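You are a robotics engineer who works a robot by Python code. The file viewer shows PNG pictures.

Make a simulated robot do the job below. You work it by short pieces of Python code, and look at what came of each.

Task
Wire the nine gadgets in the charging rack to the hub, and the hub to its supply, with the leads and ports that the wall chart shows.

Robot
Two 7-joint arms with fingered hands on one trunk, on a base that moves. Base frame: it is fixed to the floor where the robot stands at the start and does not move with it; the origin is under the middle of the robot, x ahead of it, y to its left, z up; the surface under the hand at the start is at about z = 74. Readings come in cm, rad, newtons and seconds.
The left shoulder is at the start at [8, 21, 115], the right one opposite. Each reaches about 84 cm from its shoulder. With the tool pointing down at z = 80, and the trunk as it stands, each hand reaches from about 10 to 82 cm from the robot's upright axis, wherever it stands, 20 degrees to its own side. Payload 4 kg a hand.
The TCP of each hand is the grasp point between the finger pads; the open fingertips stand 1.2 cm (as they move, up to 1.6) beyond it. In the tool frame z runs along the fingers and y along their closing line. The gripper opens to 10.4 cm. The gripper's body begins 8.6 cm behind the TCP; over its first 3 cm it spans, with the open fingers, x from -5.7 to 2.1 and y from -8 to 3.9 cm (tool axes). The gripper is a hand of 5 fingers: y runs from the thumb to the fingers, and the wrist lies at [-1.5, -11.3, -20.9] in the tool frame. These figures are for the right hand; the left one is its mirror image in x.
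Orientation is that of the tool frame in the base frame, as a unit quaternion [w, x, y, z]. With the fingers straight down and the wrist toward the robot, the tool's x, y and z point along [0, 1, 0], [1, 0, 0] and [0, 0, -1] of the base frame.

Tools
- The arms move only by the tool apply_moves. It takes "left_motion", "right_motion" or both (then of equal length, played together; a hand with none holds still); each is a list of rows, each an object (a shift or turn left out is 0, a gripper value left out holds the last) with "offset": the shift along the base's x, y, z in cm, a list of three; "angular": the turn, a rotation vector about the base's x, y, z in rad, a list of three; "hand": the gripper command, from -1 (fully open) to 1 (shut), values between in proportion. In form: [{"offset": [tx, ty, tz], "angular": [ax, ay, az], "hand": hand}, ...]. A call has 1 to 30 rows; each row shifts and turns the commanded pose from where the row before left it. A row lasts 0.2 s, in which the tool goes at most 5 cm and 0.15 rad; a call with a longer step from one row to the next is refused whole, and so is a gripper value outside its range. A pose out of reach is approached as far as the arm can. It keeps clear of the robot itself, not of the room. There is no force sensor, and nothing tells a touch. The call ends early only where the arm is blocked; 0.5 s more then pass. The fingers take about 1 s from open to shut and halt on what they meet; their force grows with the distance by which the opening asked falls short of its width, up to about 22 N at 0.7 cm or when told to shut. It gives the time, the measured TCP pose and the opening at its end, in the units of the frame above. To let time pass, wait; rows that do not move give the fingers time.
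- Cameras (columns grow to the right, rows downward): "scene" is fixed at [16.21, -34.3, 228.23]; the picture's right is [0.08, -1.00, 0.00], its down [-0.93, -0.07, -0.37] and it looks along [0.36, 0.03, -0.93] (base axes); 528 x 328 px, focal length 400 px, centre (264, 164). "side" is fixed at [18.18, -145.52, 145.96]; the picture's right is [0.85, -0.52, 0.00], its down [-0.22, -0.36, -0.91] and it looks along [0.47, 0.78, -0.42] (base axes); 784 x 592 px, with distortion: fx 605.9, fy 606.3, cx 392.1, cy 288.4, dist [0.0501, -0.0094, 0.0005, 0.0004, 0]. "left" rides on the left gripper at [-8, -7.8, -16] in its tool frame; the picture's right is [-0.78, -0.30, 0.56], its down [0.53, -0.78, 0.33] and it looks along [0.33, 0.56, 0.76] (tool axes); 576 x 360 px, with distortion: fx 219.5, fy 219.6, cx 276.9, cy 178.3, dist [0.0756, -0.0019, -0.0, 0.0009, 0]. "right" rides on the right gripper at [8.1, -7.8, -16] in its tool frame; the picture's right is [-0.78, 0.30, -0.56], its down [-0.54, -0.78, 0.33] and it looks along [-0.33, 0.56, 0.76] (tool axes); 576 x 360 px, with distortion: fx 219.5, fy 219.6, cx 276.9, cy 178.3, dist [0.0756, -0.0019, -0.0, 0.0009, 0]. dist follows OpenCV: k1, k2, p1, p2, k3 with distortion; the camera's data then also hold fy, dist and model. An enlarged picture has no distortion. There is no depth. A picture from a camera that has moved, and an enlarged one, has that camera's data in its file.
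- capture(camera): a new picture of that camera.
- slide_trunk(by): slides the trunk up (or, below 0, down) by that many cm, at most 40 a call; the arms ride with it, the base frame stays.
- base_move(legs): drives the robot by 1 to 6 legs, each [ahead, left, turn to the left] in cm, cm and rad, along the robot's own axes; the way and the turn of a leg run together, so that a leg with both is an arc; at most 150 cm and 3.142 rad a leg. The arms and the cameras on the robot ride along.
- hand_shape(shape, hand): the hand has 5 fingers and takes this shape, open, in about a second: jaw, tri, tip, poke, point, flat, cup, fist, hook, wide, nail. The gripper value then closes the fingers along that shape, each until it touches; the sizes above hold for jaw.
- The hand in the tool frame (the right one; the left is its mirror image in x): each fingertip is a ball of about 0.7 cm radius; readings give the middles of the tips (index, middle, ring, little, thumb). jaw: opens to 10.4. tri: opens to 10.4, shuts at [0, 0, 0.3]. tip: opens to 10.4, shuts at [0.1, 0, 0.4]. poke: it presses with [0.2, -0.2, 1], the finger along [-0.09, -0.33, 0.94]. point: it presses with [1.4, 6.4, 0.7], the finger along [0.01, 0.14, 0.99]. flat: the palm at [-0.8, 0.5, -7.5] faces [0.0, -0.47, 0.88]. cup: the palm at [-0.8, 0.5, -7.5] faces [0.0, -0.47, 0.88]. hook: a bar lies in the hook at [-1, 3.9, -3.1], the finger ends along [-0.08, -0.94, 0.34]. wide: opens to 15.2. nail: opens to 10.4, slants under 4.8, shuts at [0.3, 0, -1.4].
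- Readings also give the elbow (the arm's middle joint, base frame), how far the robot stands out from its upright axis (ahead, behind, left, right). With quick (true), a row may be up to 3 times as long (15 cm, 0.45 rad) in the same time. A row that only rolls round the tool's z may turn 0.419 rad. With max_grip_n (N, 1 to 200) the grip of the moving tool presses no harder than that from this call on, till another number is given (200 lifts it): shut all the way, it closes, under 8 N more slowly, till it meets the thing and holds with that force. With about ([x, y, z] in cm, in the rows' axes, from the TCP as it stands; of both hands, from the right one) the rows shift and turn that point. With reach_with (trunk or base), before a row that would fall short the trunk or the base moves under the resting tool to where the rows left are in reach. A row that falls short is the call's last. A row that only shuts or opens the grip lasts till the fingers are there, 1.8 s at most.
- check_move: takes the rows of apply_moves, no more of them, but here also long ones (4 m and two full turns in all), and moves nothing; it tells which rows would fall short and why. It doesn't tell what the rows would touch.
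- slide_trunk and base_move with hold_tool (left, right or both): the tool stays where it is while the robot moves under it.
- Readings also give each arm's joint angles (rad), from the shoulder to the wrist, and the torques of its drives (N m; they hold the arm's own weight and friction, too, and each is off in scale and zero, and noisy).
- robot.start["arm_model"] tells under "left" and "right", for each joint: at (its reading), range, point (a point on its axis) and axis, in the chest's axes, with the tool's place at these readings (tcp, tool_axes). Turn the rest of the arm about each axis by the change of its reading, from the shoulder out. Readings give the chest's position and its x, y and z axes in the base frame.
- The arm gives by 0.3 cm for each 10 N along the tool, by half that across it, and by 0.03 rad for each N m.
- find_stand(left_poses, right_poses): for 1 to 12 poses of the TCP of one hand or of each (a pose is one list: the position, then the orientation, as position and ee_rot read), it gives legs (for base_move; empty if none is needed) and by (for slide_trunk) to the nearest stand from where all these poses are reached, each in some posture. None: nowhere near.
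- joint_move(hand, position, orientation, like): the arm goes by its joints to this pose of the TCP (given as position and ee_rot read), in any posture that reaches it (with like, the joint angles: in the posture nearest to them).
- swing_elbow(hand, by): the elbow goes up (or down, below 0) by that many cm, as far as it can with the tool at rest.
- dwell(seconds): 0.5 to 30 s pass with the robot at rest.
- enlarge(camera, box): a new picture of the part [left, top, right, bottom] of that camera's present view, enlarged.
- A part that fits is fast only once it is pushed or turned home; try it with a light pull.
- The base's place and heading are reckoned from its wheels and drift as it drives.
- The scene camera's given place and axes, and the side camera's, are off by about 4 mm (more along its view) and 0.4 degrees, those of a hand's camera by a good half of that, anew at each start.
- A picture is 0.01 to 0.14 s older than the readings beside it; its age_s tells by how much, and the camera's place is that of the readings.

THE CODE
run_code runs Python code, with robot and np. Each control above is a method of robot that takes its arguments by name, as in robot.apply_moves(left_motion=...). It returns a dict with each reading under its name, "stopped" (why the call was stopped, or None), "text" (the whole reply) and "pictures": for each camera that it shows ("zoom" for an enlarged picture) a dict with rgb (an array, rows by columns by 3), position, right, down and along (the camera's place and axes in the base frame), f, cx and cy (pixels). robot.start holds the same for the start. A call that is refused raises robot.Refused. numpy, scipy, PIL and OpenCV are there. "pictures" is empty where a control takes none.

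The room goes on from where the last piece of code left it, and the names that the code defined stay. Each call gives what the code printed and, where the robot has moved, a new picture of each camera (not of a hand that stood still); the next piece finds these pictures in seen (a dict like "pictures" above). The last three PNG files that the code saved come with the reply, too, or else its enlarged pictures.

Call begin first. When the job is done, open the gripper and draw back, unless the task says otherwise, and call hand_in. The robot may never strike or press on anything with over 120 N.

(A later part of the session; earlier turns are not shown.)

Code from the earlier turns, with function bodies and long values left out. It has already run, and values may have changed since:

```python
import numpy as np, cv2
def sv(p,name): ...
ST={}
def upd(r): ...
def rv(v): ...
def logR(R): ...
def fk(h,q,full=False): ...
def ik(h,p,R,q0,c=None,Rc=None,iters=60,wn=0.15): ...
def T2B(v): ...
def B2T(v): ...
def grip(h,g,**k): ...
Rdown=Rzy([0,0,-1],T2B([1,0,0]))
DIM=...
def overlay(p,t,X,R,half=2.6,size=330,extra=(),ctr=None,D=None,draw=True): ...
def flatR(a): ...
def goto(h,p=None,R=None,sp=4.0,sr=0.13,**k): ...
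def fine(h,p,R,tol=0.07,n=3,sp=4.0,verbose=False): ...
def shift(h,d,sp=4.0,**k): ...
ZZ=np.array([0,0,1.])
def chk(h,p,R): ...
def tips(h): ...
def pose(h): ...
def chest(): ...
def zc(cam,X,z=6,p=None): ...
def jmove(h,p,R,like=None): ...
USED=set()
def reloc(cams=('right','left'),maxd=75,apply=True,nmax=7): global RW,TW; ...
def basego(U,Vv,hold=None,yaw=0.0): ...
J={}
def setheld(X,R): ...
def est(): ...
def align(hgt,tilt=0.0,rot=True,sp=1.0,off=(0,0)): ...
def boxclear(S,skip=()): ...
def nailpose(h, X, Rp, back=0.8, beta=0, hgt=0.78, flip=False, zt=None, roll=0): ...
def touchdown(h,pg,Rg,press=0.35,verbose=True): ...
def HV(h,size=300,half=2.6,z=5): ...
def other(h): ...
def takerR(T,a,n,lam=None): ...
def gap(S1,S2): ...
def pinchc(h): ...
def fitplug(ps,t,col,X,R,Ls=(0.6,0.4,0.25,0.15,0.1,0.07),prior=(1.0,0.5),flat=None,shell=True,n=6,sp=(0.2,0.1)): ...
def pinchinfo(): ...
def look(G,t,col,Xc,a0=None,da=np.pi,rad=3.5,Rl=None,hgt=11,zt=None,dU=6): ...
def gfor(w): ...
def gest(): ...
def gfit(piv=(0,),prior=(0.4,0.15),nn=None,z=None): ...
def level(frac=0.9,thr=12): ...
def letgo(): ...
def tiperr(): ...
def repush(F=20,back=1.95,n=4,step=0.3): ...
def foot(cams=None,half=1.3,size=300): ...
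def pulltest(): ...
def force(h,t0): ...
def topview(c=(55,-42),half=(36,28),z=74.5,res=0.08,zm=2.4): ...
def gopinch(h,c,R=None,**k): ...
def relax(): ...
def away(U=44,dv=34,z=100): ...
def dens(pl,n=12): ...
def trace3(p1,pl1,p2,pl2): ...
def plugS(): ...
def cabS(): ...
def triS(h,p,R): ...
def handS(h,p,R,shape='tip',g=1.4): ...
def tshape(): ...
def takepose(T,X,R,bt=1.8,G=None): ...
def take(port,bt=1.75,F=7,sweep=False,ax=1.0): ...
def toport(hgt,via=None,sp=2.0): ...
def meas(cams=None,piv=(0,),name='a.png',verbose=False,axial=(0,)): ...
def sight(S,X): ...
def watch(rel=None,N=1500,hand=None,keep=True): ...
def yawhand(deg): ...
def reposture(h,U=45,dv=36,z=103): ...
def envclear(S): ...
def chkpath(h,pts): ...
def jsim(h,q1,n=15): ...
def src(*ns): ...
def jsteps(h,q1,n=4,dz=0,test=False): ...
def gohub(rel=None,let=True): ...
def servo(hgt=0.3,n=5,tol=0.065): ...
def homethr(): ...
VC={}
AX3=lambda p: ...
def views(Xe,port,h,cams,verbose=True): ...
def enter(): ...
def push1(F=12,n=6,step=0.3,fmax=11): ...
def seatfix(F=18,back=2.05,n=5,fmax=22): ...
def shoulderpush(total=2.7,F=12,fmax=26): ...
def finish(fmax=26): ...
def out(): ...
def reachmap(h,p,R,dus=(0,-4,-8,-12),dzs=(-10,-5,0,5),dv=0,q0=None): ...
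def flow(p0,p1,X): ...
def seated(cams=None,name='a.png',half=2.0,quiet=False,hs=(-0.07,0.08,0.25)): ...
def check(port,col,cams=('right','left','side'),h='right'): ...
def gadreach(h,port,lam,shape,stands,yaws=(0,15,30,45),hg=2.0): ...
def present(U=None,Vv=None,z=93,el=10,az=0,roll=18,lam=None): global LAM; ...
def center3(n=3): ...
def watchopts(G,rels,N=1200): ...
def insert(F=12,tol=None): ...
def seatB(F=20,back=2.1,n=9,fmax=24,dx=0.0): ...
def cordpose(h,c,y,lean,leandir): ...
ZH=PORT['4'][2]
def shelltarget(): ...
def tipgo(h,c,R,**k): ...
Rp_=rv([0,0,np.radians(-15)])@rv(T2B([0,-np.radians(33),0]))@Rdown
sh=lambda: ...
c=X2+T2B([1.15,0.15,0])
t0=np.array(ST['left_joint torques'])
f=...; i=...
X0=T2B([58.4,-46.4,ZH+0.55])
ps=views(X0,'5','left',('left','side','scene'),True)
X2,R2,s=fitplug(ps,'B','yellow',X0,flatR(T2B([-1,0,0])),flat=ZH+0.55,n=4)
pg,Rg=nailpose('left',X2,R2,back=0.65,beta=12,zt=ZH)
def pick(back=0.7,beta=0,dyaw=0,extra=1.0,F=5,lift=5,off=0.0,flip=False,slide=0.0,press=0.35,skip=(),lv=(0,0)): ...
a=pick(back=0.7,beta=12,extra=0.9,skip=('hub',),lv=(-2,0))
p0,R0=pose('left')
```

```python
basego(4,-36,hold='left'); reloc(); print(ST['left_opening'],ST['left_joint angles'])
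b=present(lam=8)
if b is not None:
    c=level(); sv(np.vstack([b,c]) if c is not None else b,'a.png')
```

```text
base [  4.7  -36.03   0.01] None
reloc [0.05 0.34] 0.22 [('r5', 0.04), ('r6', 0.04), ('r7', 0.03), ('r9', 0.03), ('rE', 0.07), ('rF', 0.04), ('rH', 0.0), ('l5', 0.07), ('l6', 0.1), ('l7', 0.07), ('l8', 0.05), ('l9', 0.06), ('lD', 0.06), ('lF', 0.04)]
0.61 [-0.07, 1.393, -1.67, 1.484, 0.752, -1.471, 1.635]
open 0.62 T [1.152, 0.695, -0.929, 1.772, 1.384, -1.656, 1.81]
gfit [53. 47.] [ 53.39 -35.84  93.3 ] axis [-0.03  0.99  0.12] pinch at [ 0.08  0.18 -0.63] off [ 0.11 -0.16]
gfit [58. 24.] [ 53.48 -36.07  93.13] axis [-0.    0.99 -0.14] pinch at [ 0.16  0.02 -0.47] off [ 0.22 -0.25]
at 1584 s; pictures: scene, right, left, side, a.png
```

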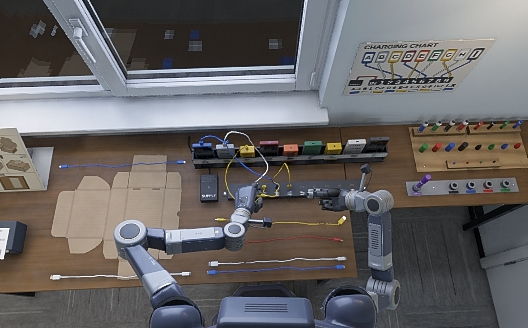

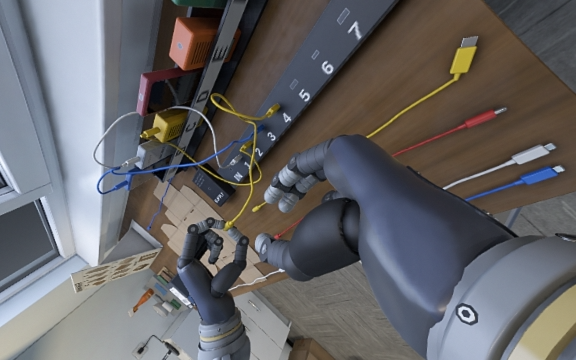

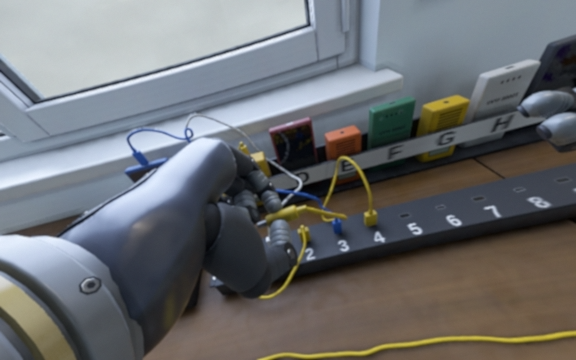

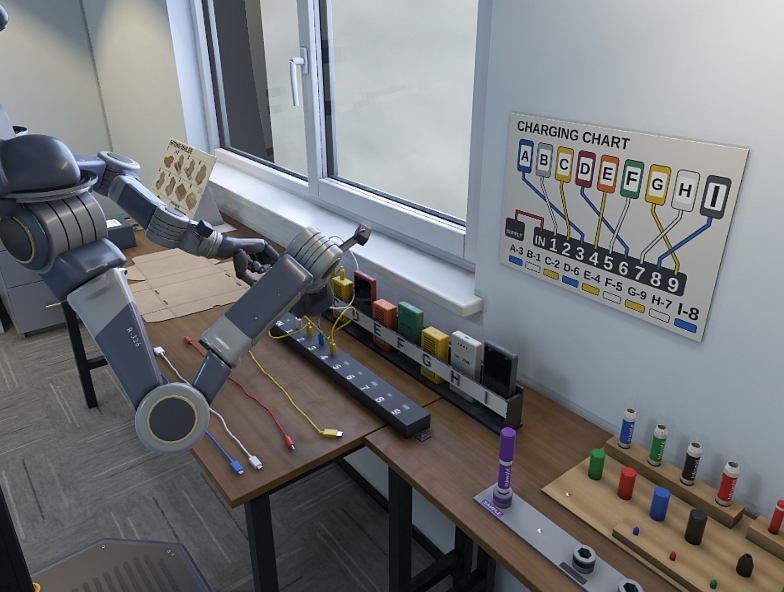

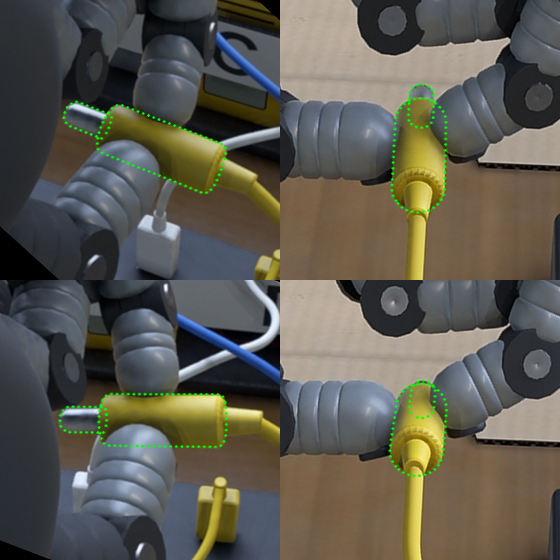

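```python
def center3(n=4):
    h=J['h']
    for i in range(n):
        f=np.array(ST[h+'_fingertips']); d=f[1,1]-f[0,1]
        if abs(d)<0.37: return True
        X,R=est(); grip(h,0.55); R1=pose(h)[1]; s=np.sign(f[1,0]-f[0,0])*np.clip(d*0.27,-0.35,0.35); shift(h,R1[:,0]*s,sp=0.3)
        grip(h,1.0,max_grip_n=7); upd(robot.dwell(seconds=0.5)); setheld(X,R); print('  shift',round(s,2),ST[h+'_fingertips'][:2],ST[h+'_fingertips'][4])
    return False
im=take('E',bt=1.95,sweep=True,ax=1.2)
if im is not None:
    if 'h' in J: print(center3())
    X,R=gest(); sv(np.vstack([im,np.hstack([overlay(zc(c,X,4),J['t'],X,R,half=3,size=280,draw=False) for c in('left','right','side','scene')])[:,:im.shape[1]]]),'a.png')
print(ST['right_joint angles'])
```

```text
gap 0.29 0.82 every row is in reach
gfit [56. 25.] [ 53.44 -35.98  93.03] axis [-0.    0.99 -0.16] pinch at [ 0.07  0.12 -0.54] off [ 0.21 -0.12]
T 0.06 [[0.75, 0.55, 0.28], [-0.94, 0.93, 0.56]] [0.09, -1.01, 0.26]
  shift -0.1 [[0.91, 0.53, 0.37], [-0.85, 0.7, 0.47]] [0.02, -1.04, 0.29]
True
[0.84, 0.534, -1.087, 1.766, 1.077, -1.332, 1.997]
at 1597 s; pictures: scene, right, side, a.png
```

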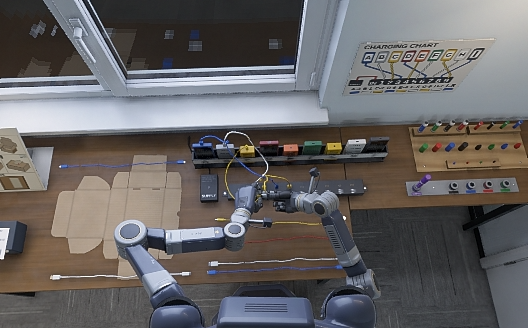

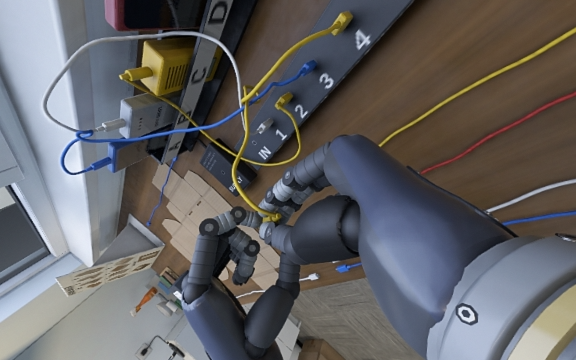

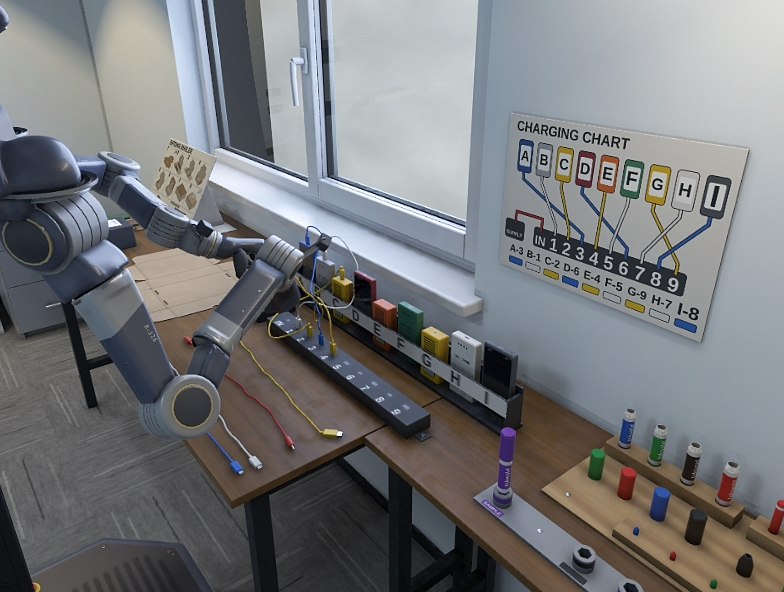

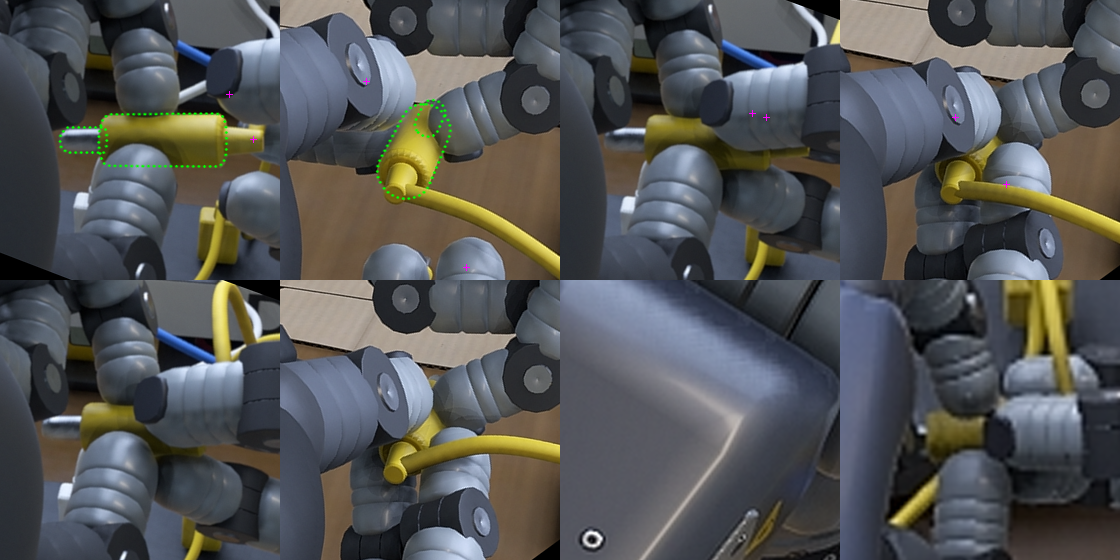

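```python
letgo(); shift('left',T2B([-3,6,4]),sp=3)
J['yaw']=5; J['out']=[0,0,2]; VC.clear()
p0,R0=pose('right'); Ri=rv([0,0,-np.radians(5)])@takerR('right',-ZZ,T2B([-1,0,0]))
pm=T2B([53,-46,97]); Rm=rv(logR(Ri@R0.T)*0.5)@R0
c=chkpath('right',[(pm,Rm),(T2B([58,-50,99]),Ri)]); print(c)
if c.startswith('every'):
    goto('right',pm,Rm,sp=2,sr=0.1); goto('right',T2B([58,-50,99]),Ri,sp=2,sr=0.1); print(ST['right_joint angles'])
    if toport(8,via=[-6,0,0]) and toport(4):
        print(ST['right_joint angles']); watch(rel=[-27,14,12]); a=meas(piv=(-12,0,12),verbose=True); pinchinfo()
```

```text
T open 0.0
every row is in reach
[0.771, 1.26, -1.299, 1.827, 0.82, -1.463, 1.059]
[0.422, 1.292, -1.281, 1.026, 0.859, -1.08, 0.763]
watch cam at [-27.1   12.92  12.39] [ 32.84   0.27 103.24]
  right [('E', [-0.06, -0.06, -0.0], 195), ('D', [-0.04, -0.11, -0.03], 163)]
  left [('E', [-0.05, -0.15, 0.04], 140), ('D', [-0.01, -0.13, 0.04], 136)]
[27. 79. 63.  2.] [] lean 7.5 tip-port [0.03 0.12 3.69] tilt(U,V) [-0.5  3.8] yaw 
tips tool [0.91, 0.53, 0.37] [0.02, -1.08, 0.27] in plug [-0.96 -0.58 -2.24] [-0.08  1.04 -2.25]
at 1614 s; pictures: scene, right, left, side, a.png
```

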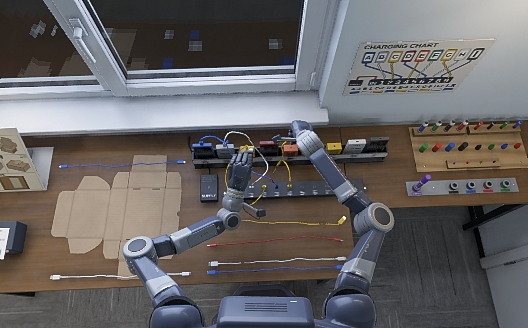

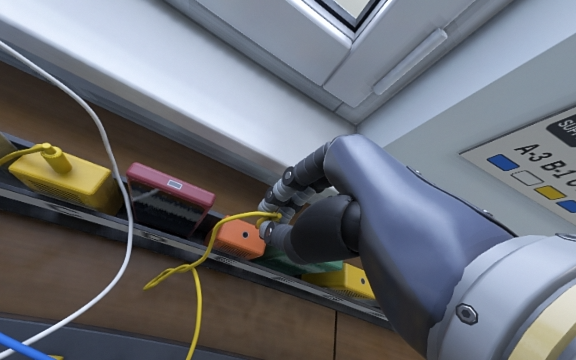

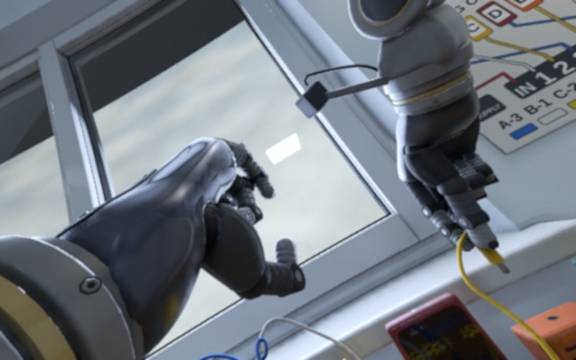

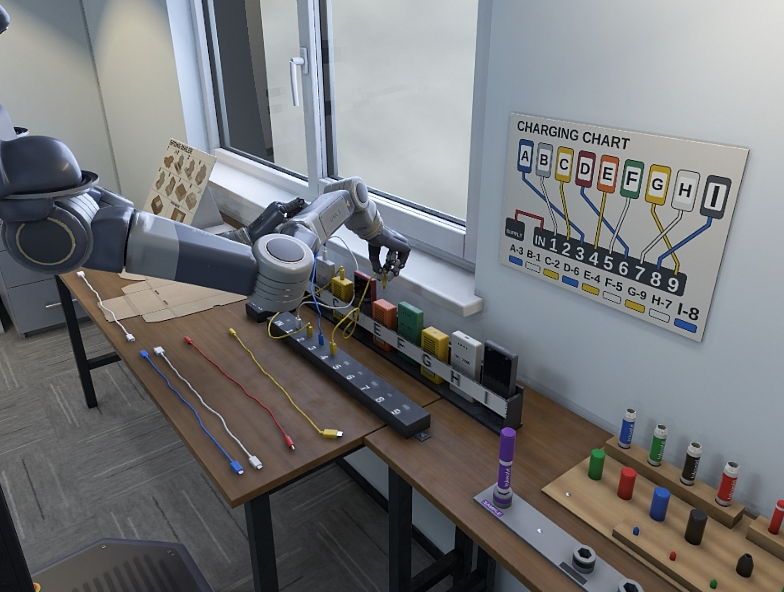

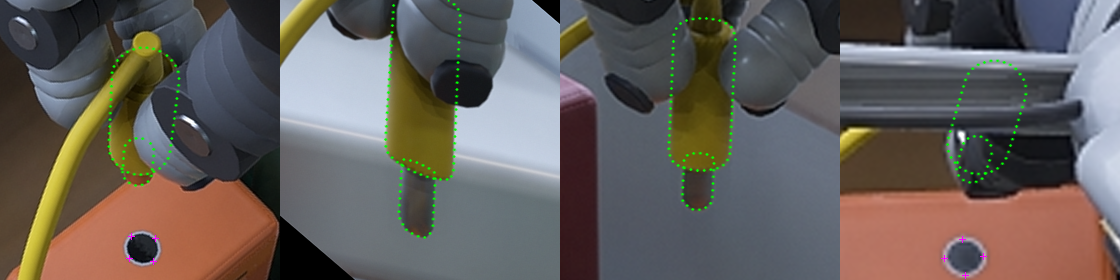

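```python
def push1(F=12,n=7,step=0.3,fmax=11):
    h=J['h']; t=J['t']; sl=DIM[t]['sl']; firm=False; t0=J['t0']; nh=0
    for i in range(n+(t!='A')):
        e,tl=tiperr()
        if not firm and e[2]<-0.25 and F: grip(h,1.0,max_grip_n=F); firm=True
        cor=np.clip(np.radians(tl)*1.8*0.8,-0.16,0.16)*(np.abs(tl)>1.5)
        dz=step if sl+e[2]>0.1 else 0.15
        if np.abs(tl).max()>6 and e[2]<-0.25: dz=0.1
        shift(h,T2B([cor[0],cor[1],-dz]),sp=0.16); f=force(h,t0); J['im']=meas(J['cams']); e2,tl=tiperr(); pc=(pinchc(h)-J['X'])@J['R']
        print('   gap',round(sl+e2[2],2),'f',f,'pinch',pc.round(2)); J['f']=f
        if np.abs(tl).max()>11 or np.abs(e2[:2]).max()>0.25 or J['s'].sum()<25: return False
        nh+=sl+e2[2]<0.08
        if t=='A':
            if nh or (e2[2]<-0.33 and (pc[2]>-1.1 or -f[2]>fmax)): break
        elif nh>(t=='C') or (e2[2]<-0.33 and (pc[2]>-1.15 or -f[2]>19)): break
    return bool(e2[2]<-0.3)
def finish(fmax=26):
    h=J['h']; f=force(h,J['t0']); shift(h,[0,0,float(np.clip(-f[2]*0.02,0.03,0.4))]); grip(h,0.58 if J['t']!='B' else 0.55); shift(h,[0,0,0.8]); im=seated(name=None)
    if J['t']=='A' and J['s'].sum()>50:
        d=shoulderpush(fmax=fmax); shift(h,[0,0,float(np.clip(-J['f'][2]*0.03,0.1,0.8))]); grip(h,0.55); im=seated(name=None)
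    return im
align(1.5); meas(verbose=True); ok=insert(F=10)
```

```text
right [('E', [-0.07, -0.08, 0.01], 169), ('D', [-0.05, -0.09, -0.02], 162)]
  left locked [-0.34 -0.64]
[25. 81. 57.  0.] [] lean 4.1 tip-port [ 0.09 -0.    1.57] tilt(U,V) [-0.2  0.2] yaw 
[16. 77. 59.] [] lean 4.3 tip-port [-0.08 -0.    0.32] tilt(U,V) [-0.2  0.3] yaw 
[13. 72. 51.] [] lean 4.1 tip-port [-0.06  0.03  0.05] tilt(U,V) [-1.8  1.3] yaw 
[ 0. 47. 36.] [] lean 4.2 tip-port [ 0.04  0.03 -0.21] tilt(U,V) [0.1 2. ] yaw 
[ 2. 42. 32.] [] lean 4.2 tip-port [ 0.01 -0.01 -0.28] tilt(U,V) [-0.8  1.7] yaw 
   gap 0.64 f [-2.3  0.8 -4.1] pinch [ 0.01 -0.02 -2.07]
[ 1. 35. 28.] [] lean 4.2 tip-port [ 0.05 -0.02 -0.41] tilt(U,V) [-1.8 -0.8] yaw 
   gap 0.51 f [-1.3  1.2 -7.5] pinch [ 0.09 -0.03 -2.  ]
[ 2. 30. 22.] [] lean 4.2 tip-port [ 0.02 -0.02 -0.46] tilt(U,V) [-1.8 -0.5] yaw 
   gap 0.46 f [ -1.5   1.2 -10.2] pinch [-0.07 -0.05 -2.12]
[ 0. 11. 10.] [] lean 4.2 tip-port [ 0.06 -0.02 -0.89] tilt(U,V) [-0.7 -0.9] yaw 
   gap 0.03 f [ 0.1  1.3 -9. ] pinch [ 0.12 -0.14 -2.1 ]
insert False
at 1620 s; pictures: scene, right, side, a.png
```

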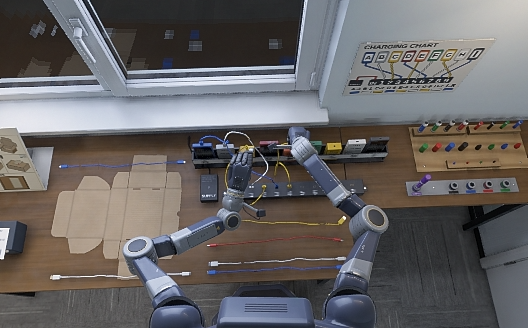

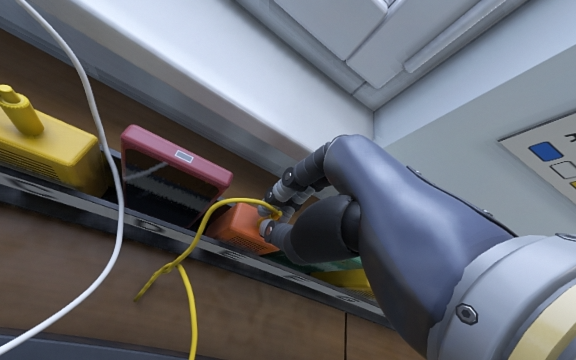

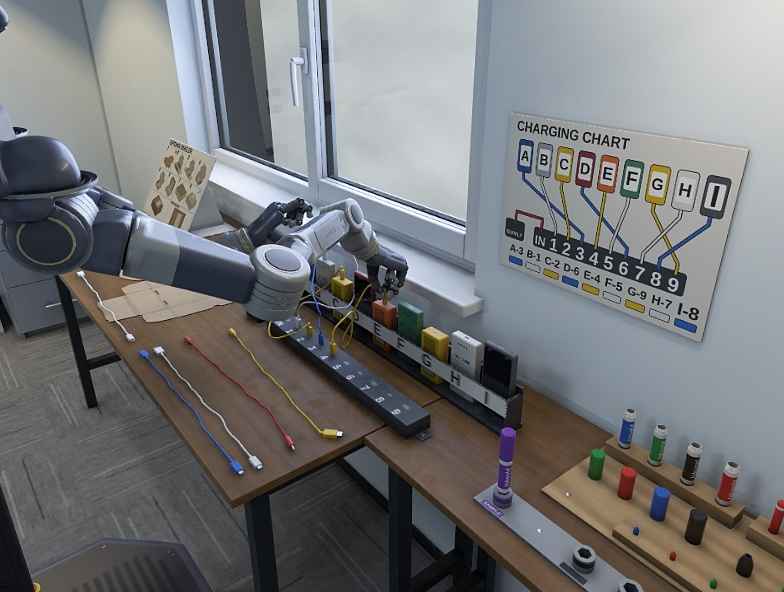

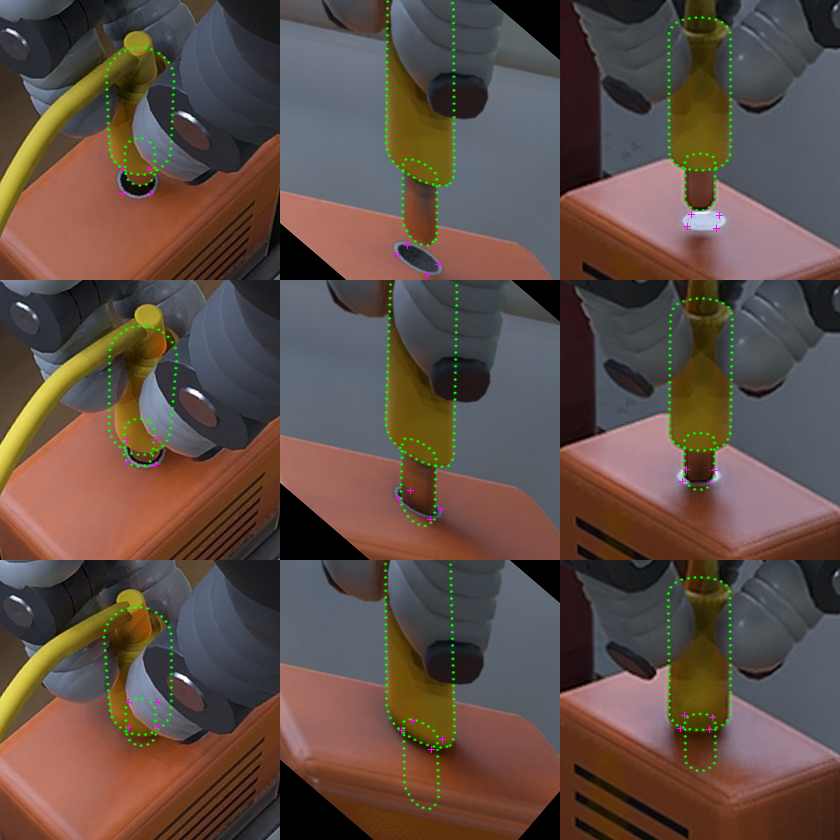

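```python
h='right'; shift(h,[0,0,-0.2],sp=0.1); print(force(h,J['t0'])); a=foot(('left','side'),half=1.3,size=420)
shift(h,[0,0,0.2],sp=0.2); grip(h,0.55); shift(h,[0,0,1.2],sp=0.8); b=seated(name=None); sv(np.vstack([a,b,foot(('left','side'),half=1.3,size=420)]),'a.png')
```

```text
[ -0.8   2.1 -12.7]
seated: gap -0.01 [15. 34. 30.] tip-port [ 0.01 -0.   -0.92] tilt(U,V) [ 0.6 -0.1] yaw
at 1624 s; pictures: scene, right, side, a.png
```

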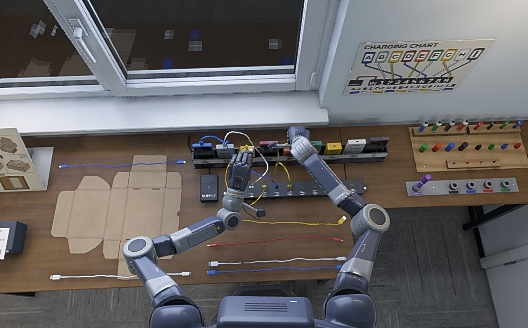

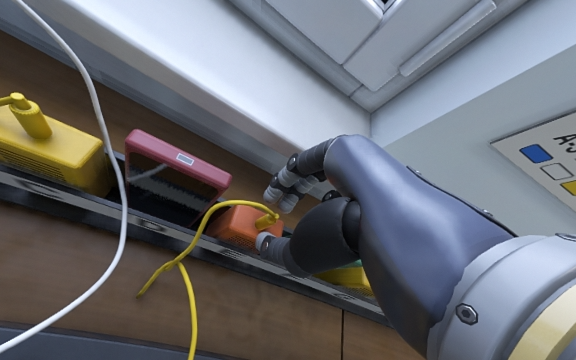

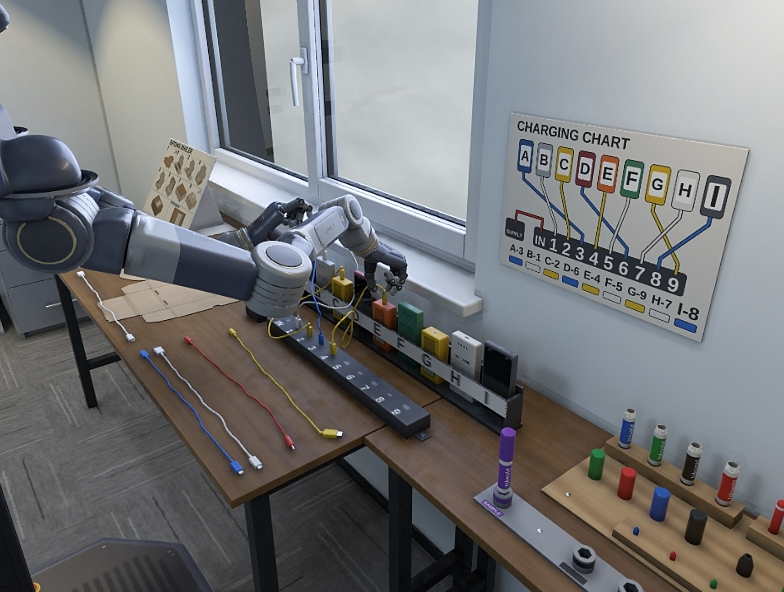

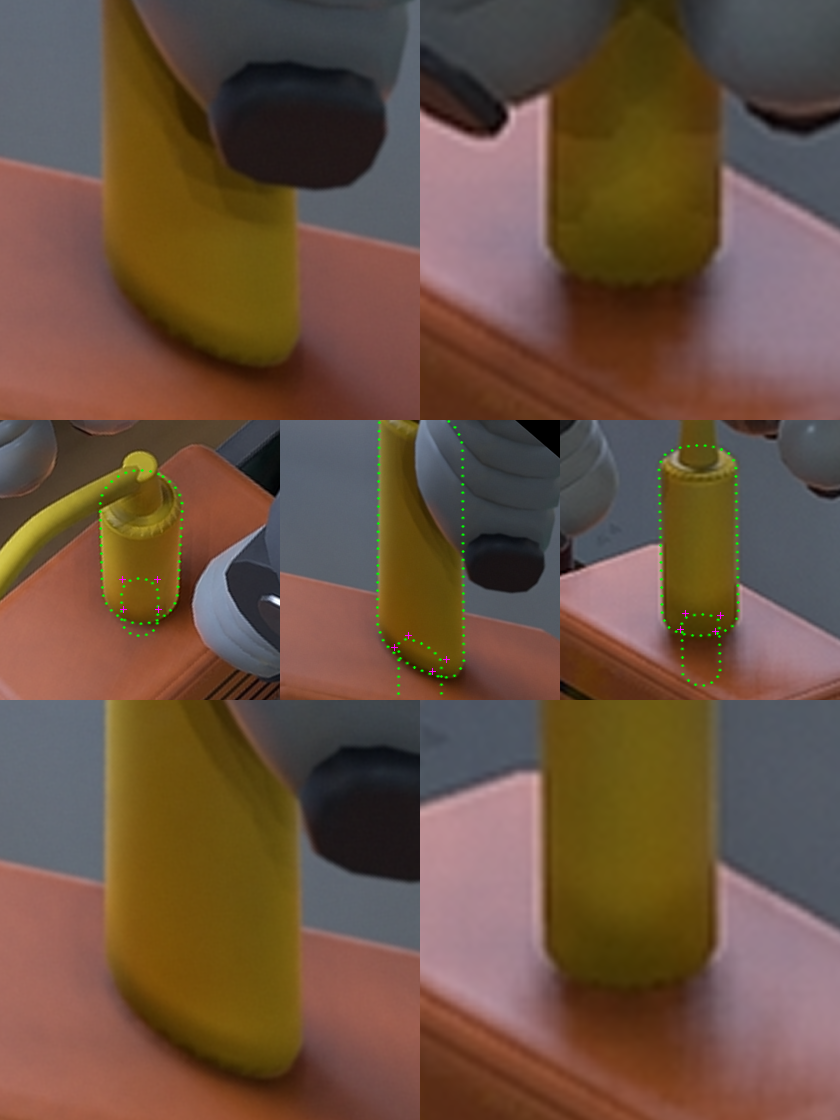

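```python
shift('right',T2B([0,-1,4]),sp=1.2); USED.add('E'); shift('right',T2B([-8,-6,5]),sp=3); goto('right',T2B([52,-66,101]),Rdown)
shift('left',T2B([-8,4,3]),sp=3); reposture('left',U=48,dv=30,z=102); print(ST['right_joint angles'])
basego(-4.5,-36); reloc()
im=look('left','A','white',T2B([33.2,-18.5,74.4]),a0=T2B([0,1,0]),da=0.6,rad=2.5); sv(im,'a.png'); print(ST['left_joint angles']); sv(topview(),'b.png')
```

```text
[1.279, 1.129, -1.072, 2.084, 1.019, -1.635, 0.485] [ 18.72  10.59 105.12]
[1.297, 1.276, -1.243, 1.988, 1.052, -1.442, 0.571]
base [ -4.31 -36.03   0.01] None
reloc [-0.32 -0.  ] -0.22 [('r5', 0.05), ('r6', 0.03), ('r7', 0.03), ('r8', 0.05), ('rF', 0.15), ('rG', 0.14), ('rH', 0.17), ('lSUP', 0.03), ('lIN', 0.02)]
lying [ 33.23 -17.15  74.48] [0.01 1.   0.  ] [143.]
coarse 1.0
[1.461, 0.696, -1.684, 2.053, 0.424, -1.295, 0.503]
at 1636 s; pictures: scene, right, left, side, a.png, b.png
```

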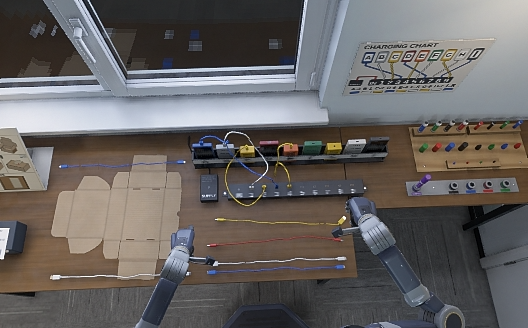

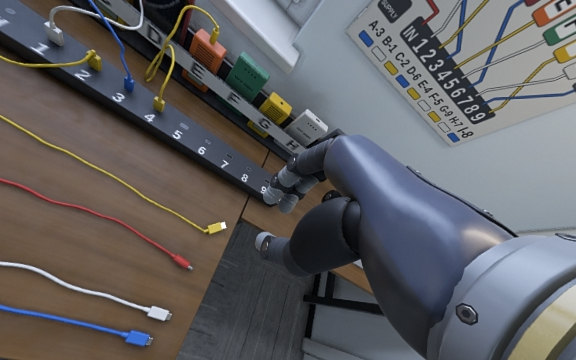

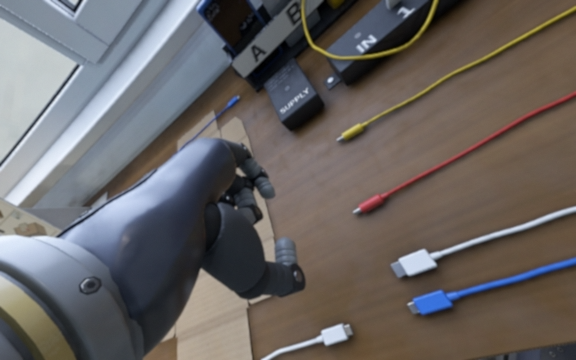

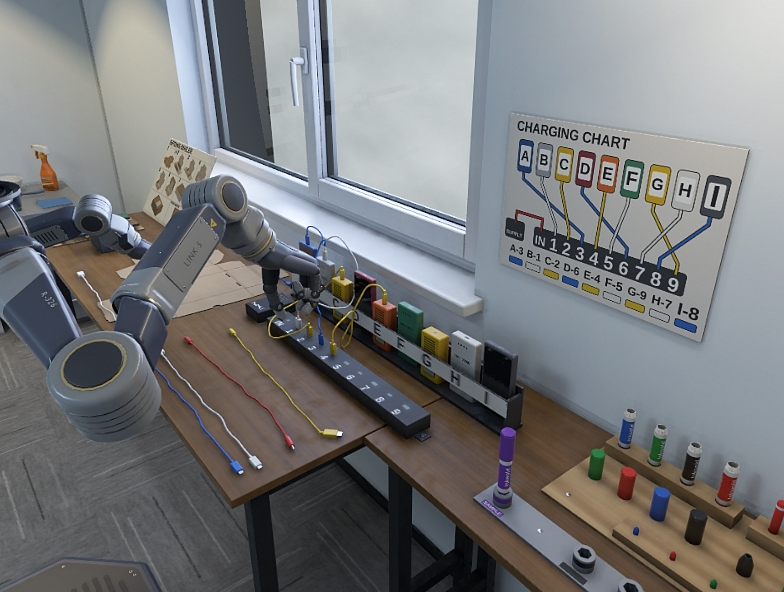

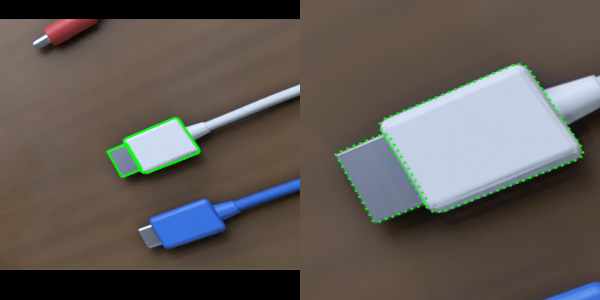

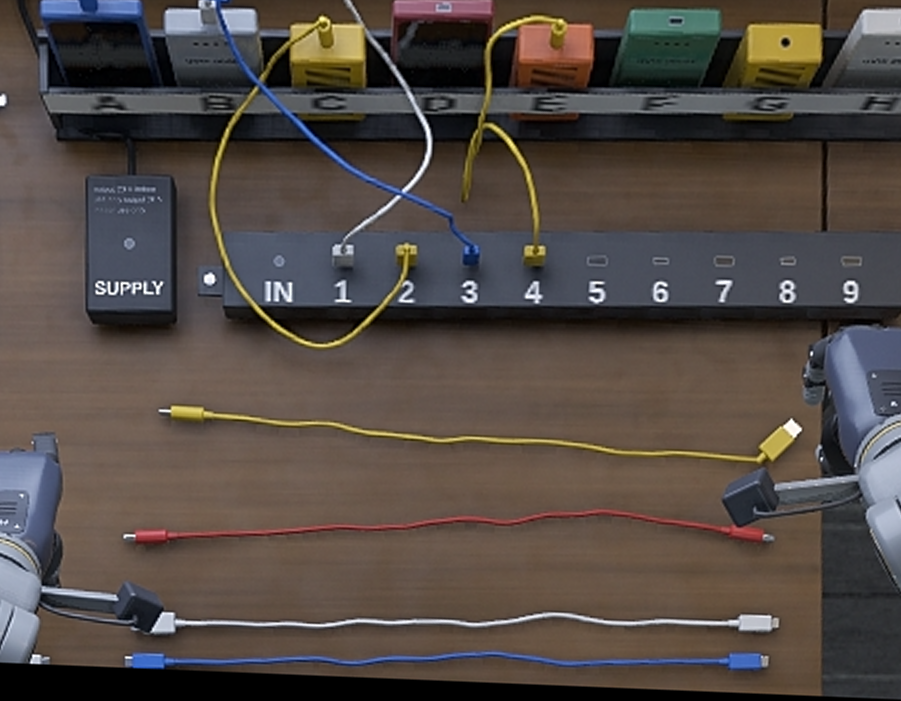

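```python
a=pick(back=0.6,extra=0.75,off=0.1); print(ST['left_joint angles'])
if a is not None and ST['left_opening']>0.9:
    shift('left',T2B([2,4,1]),sp=1.2)
    b=present(); sv(np.vstack([a,b]) if b is not None else a,'a.png')
```

```text
clear {'sup': 18.05, 'hub': 19.73, 'rack': 32.85, 'B': 35.28}
corr [ 0.02  0.02 -0.  ] [85.]
down [ 0.09 -0.31  0.21] [0.97, 1.19] [-0.42, 4.44, 0.59, 0.47, -0.09, -0.27, -0.15]
opening 1.09 [-0.26, 1.19, -1.27] [-0.36, -1.45, -1.51]
[1.557, 0.757, -2.224, 2.073, 0.077, -1.115, 0.915]
open 1.09 T [1.623, 0.4, -1.281, 2.065, 1.204, -1.506, 1.902]
gfit [39. 83.] [ 44.06 -35.59  93.12] axis [-0.19  0.83  0.52] pinch at [-0.12  0.51 -0.37] off [-0.    0.02]
at 1660 s; pictures: scene, right, left, side, a.png
```

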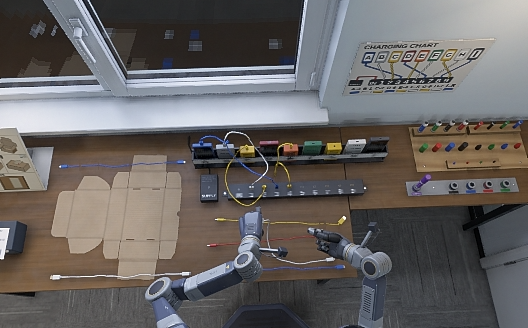

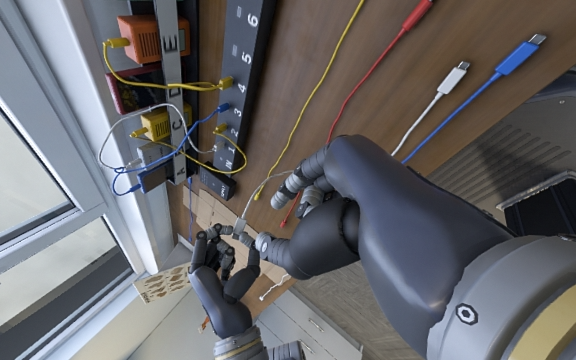

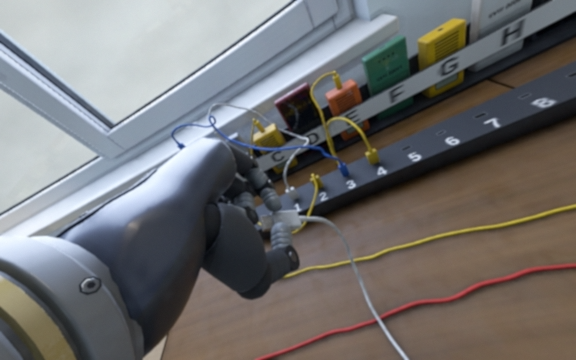

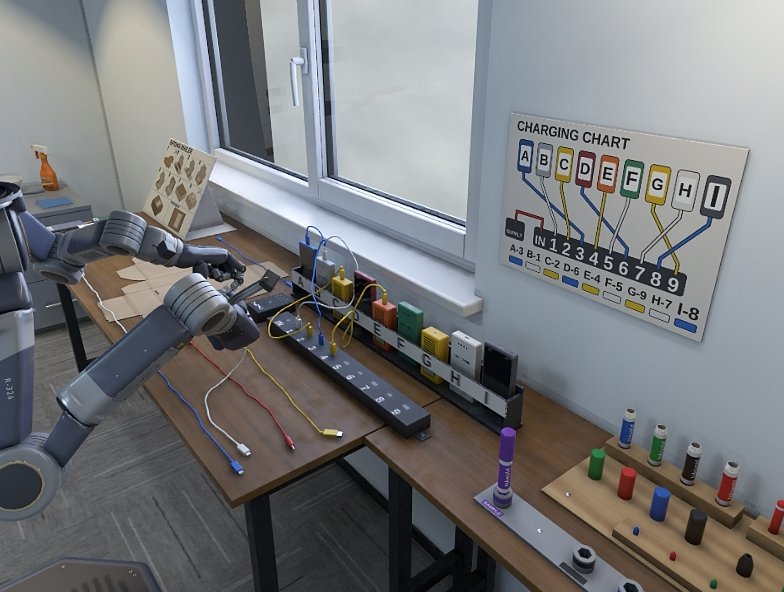

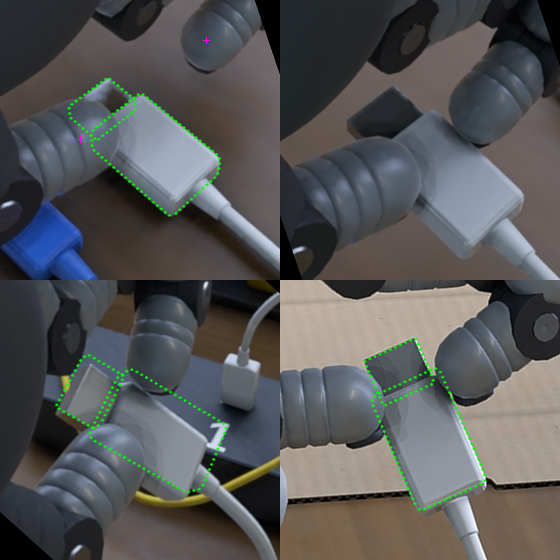

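```python
a=gfit(piv=(-10,0,10),nn=3); c=level(frac=0.8); sv(np.vstack([a,c]) if c is not None else a,'a.png'); print(ST['left_opening'],ST['left_joint angles'])
```

```text
gfit [68. 92.] [ 44.08 -35.48  93.04] axis [-0.27  0.66  0.7 ] pinch at [-0.1   0.73 -0.23] off [-0.12 -0.12]
gfit [77. 71.] [ 44.41 -36.07  92.91] axis [0.   0.99 0.12] pinch at [ 0.06  0.78 -0.18] off [-0.17 -0.12]
0.98 [1.112, 0.616, -1.789, 1.838, 0.393, -0.339, 1.178]
at 1663 s; pictures: scene, left, side, a.png
```

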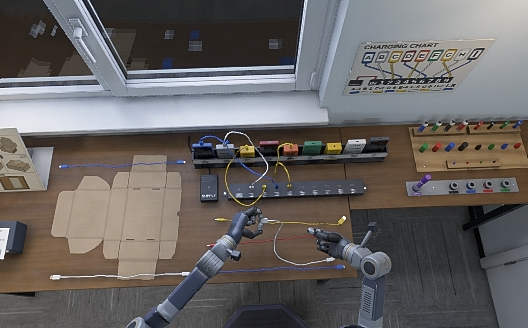

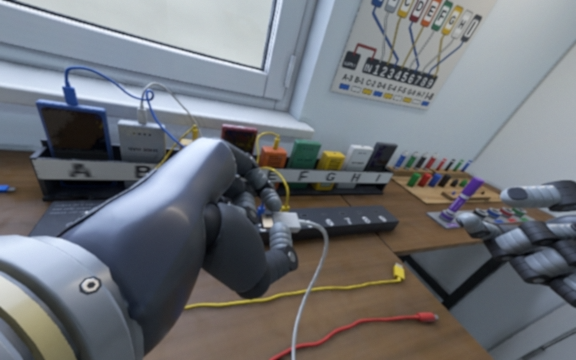

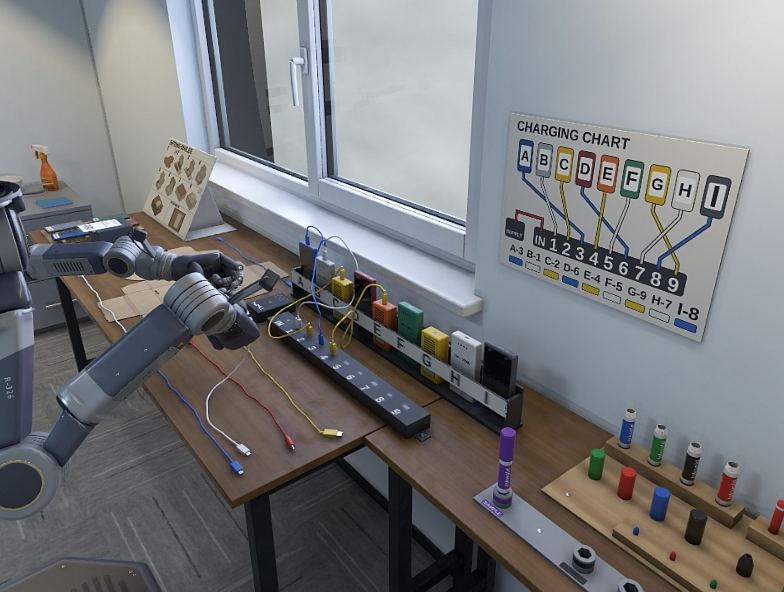

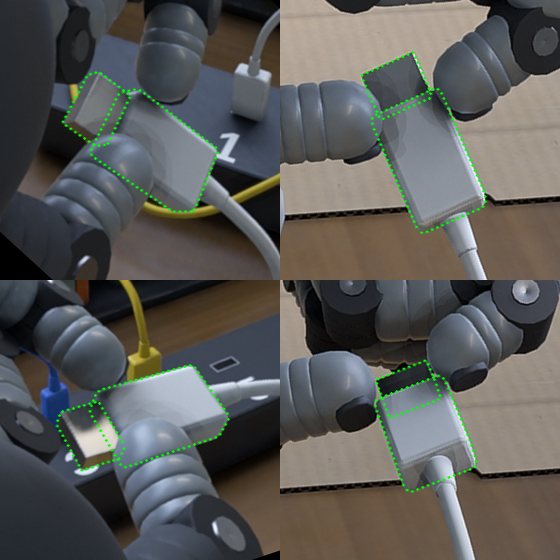

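```python
im=take('5',bt=1.9,sweep=True,ax=1.0)
if im is not None: sv(im,'a.png')
print(ST['right_joint angles'],ST['left_opening'])
```

```text
gap 0.77 1.02 every row is in reach
gfit [72. 56.] [ 44.32 -36.04  92.79] axis [-0.02  0.99  0.13] pinch at [-0.06  0.9  -0.04] off [-0.01  0.02]
T 0.55 [[0.04, 0.91, 0.45], [-0.93, -0.26, -5.31]] [-0.03, -0.89, 0.36]
[1.768, -0.257, -1.527, 1.775, 0.892, -1.372, 1.592] 1.05
at 1670 s; pictures: scene, right, side, a.png
```

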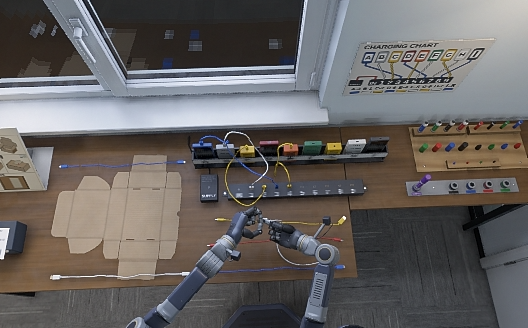

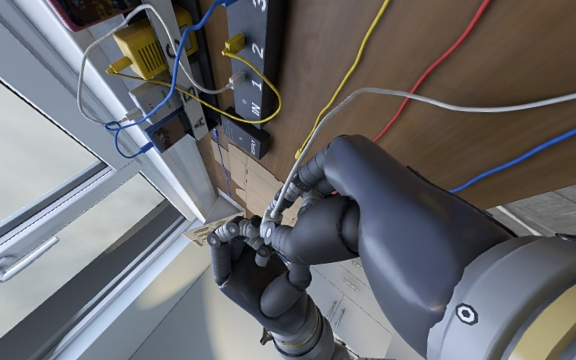

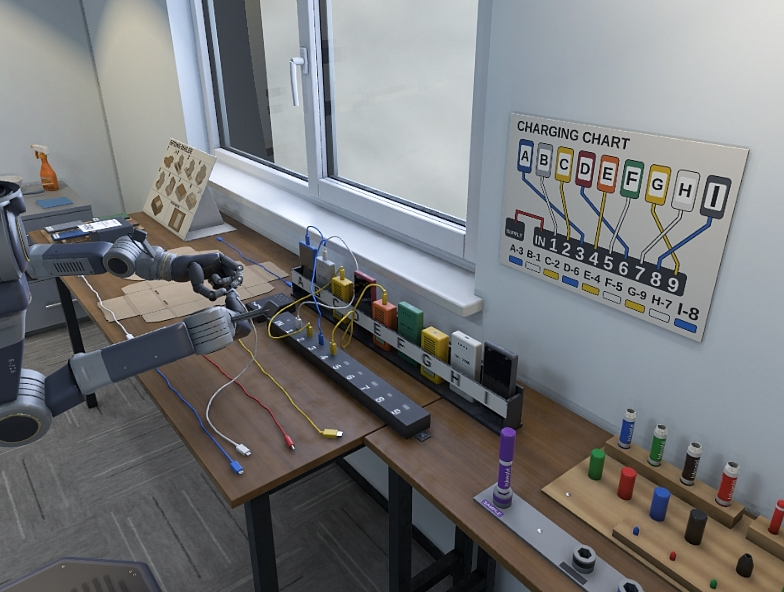

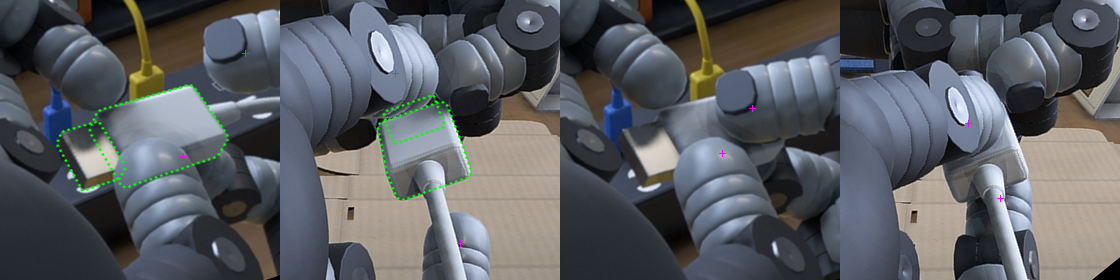

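```python
def jsteps(h,q1,n=4,dz=0,test=False,quiet=True):
    q0=np.array(ST[h+'_joint angles']); c,Rc=chest(); W=[]; mc=99
    for f in np.linspace(0,1,n+1)[1:]:
        q=q0*(1-f)+np.array(q1)*f; P_,RR,pts,_=fk(h,q,True); p=c+Rc@P_; R=Rc@RR; S=handS(h,p,R); W.append((p,R,q))
        mc=min(mc,min(boxclear(S).values()),gap(S,handS(other(h),*pose(other(h)))),gap(S,plugS()))
    print('jsteps clear',round(mc,1))
    if test or mc<4: return False
    for p,R,q in W:
        try: jmove(h,p,R,like=q)
        except robot.Refused as e: print('refused',e); return False
    return True
def toins(tgt,yaw=0):
    h=J['h']; m=1 if h=='right' else -1; Ri=rv([0,0,-m*np.radians(yaw)])@takerR(h,-ZZ,T2B([-1,0,0]))
    q1,e,mg,pts=ik(h,T2B(tgt),Ri,[0.93,0.9,-1.31,2.01,0.75,-1.31,1.0]); print('toins',q1.round(2),round(e,2),round(mg,2))
    return e<0.3 and jsteps(h,q1,6)
letgo(); shift('left',T2B([-2,8,3]),sp=3); shift('right',T2B([1,-3,4]),sp=2)
if toins([47,-50,95]):
    VC.clear(); gohub(let=False)
```

```text
T open 0.73
toins [ 1.02  0.96 -1.3   1.86  0.92 -1.19  0.79] 0.0 0.71
jsteps clear 8.7
watch cam at [-24.73  19.62  16.28] [11.83 -6.79 91.32]
  right [('F', [0.01, 0.07, -0.01], 233), ('G', [0.07, 0.13, -0.03], 193)]
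  left [('5', [0.14, -0.01, 0.23], 172), ('6', [0.18, 0.04, 0.23], 121)]
[34. 98. 74. 23.] [] lean 25.1 tip-port [-0.05 -0.18  2.01] tilt(U,V) [-3.3 -0.2] yaw 0.8
tips tool [0.11, 0.91, 0.22] [0.0, -1.01, 0.19] in plug [-0.05 -0.68 -1.75] [ 0.02  1.23 -1.62]
at 1693 s; pictures: scene, right, left, side, a.png
```

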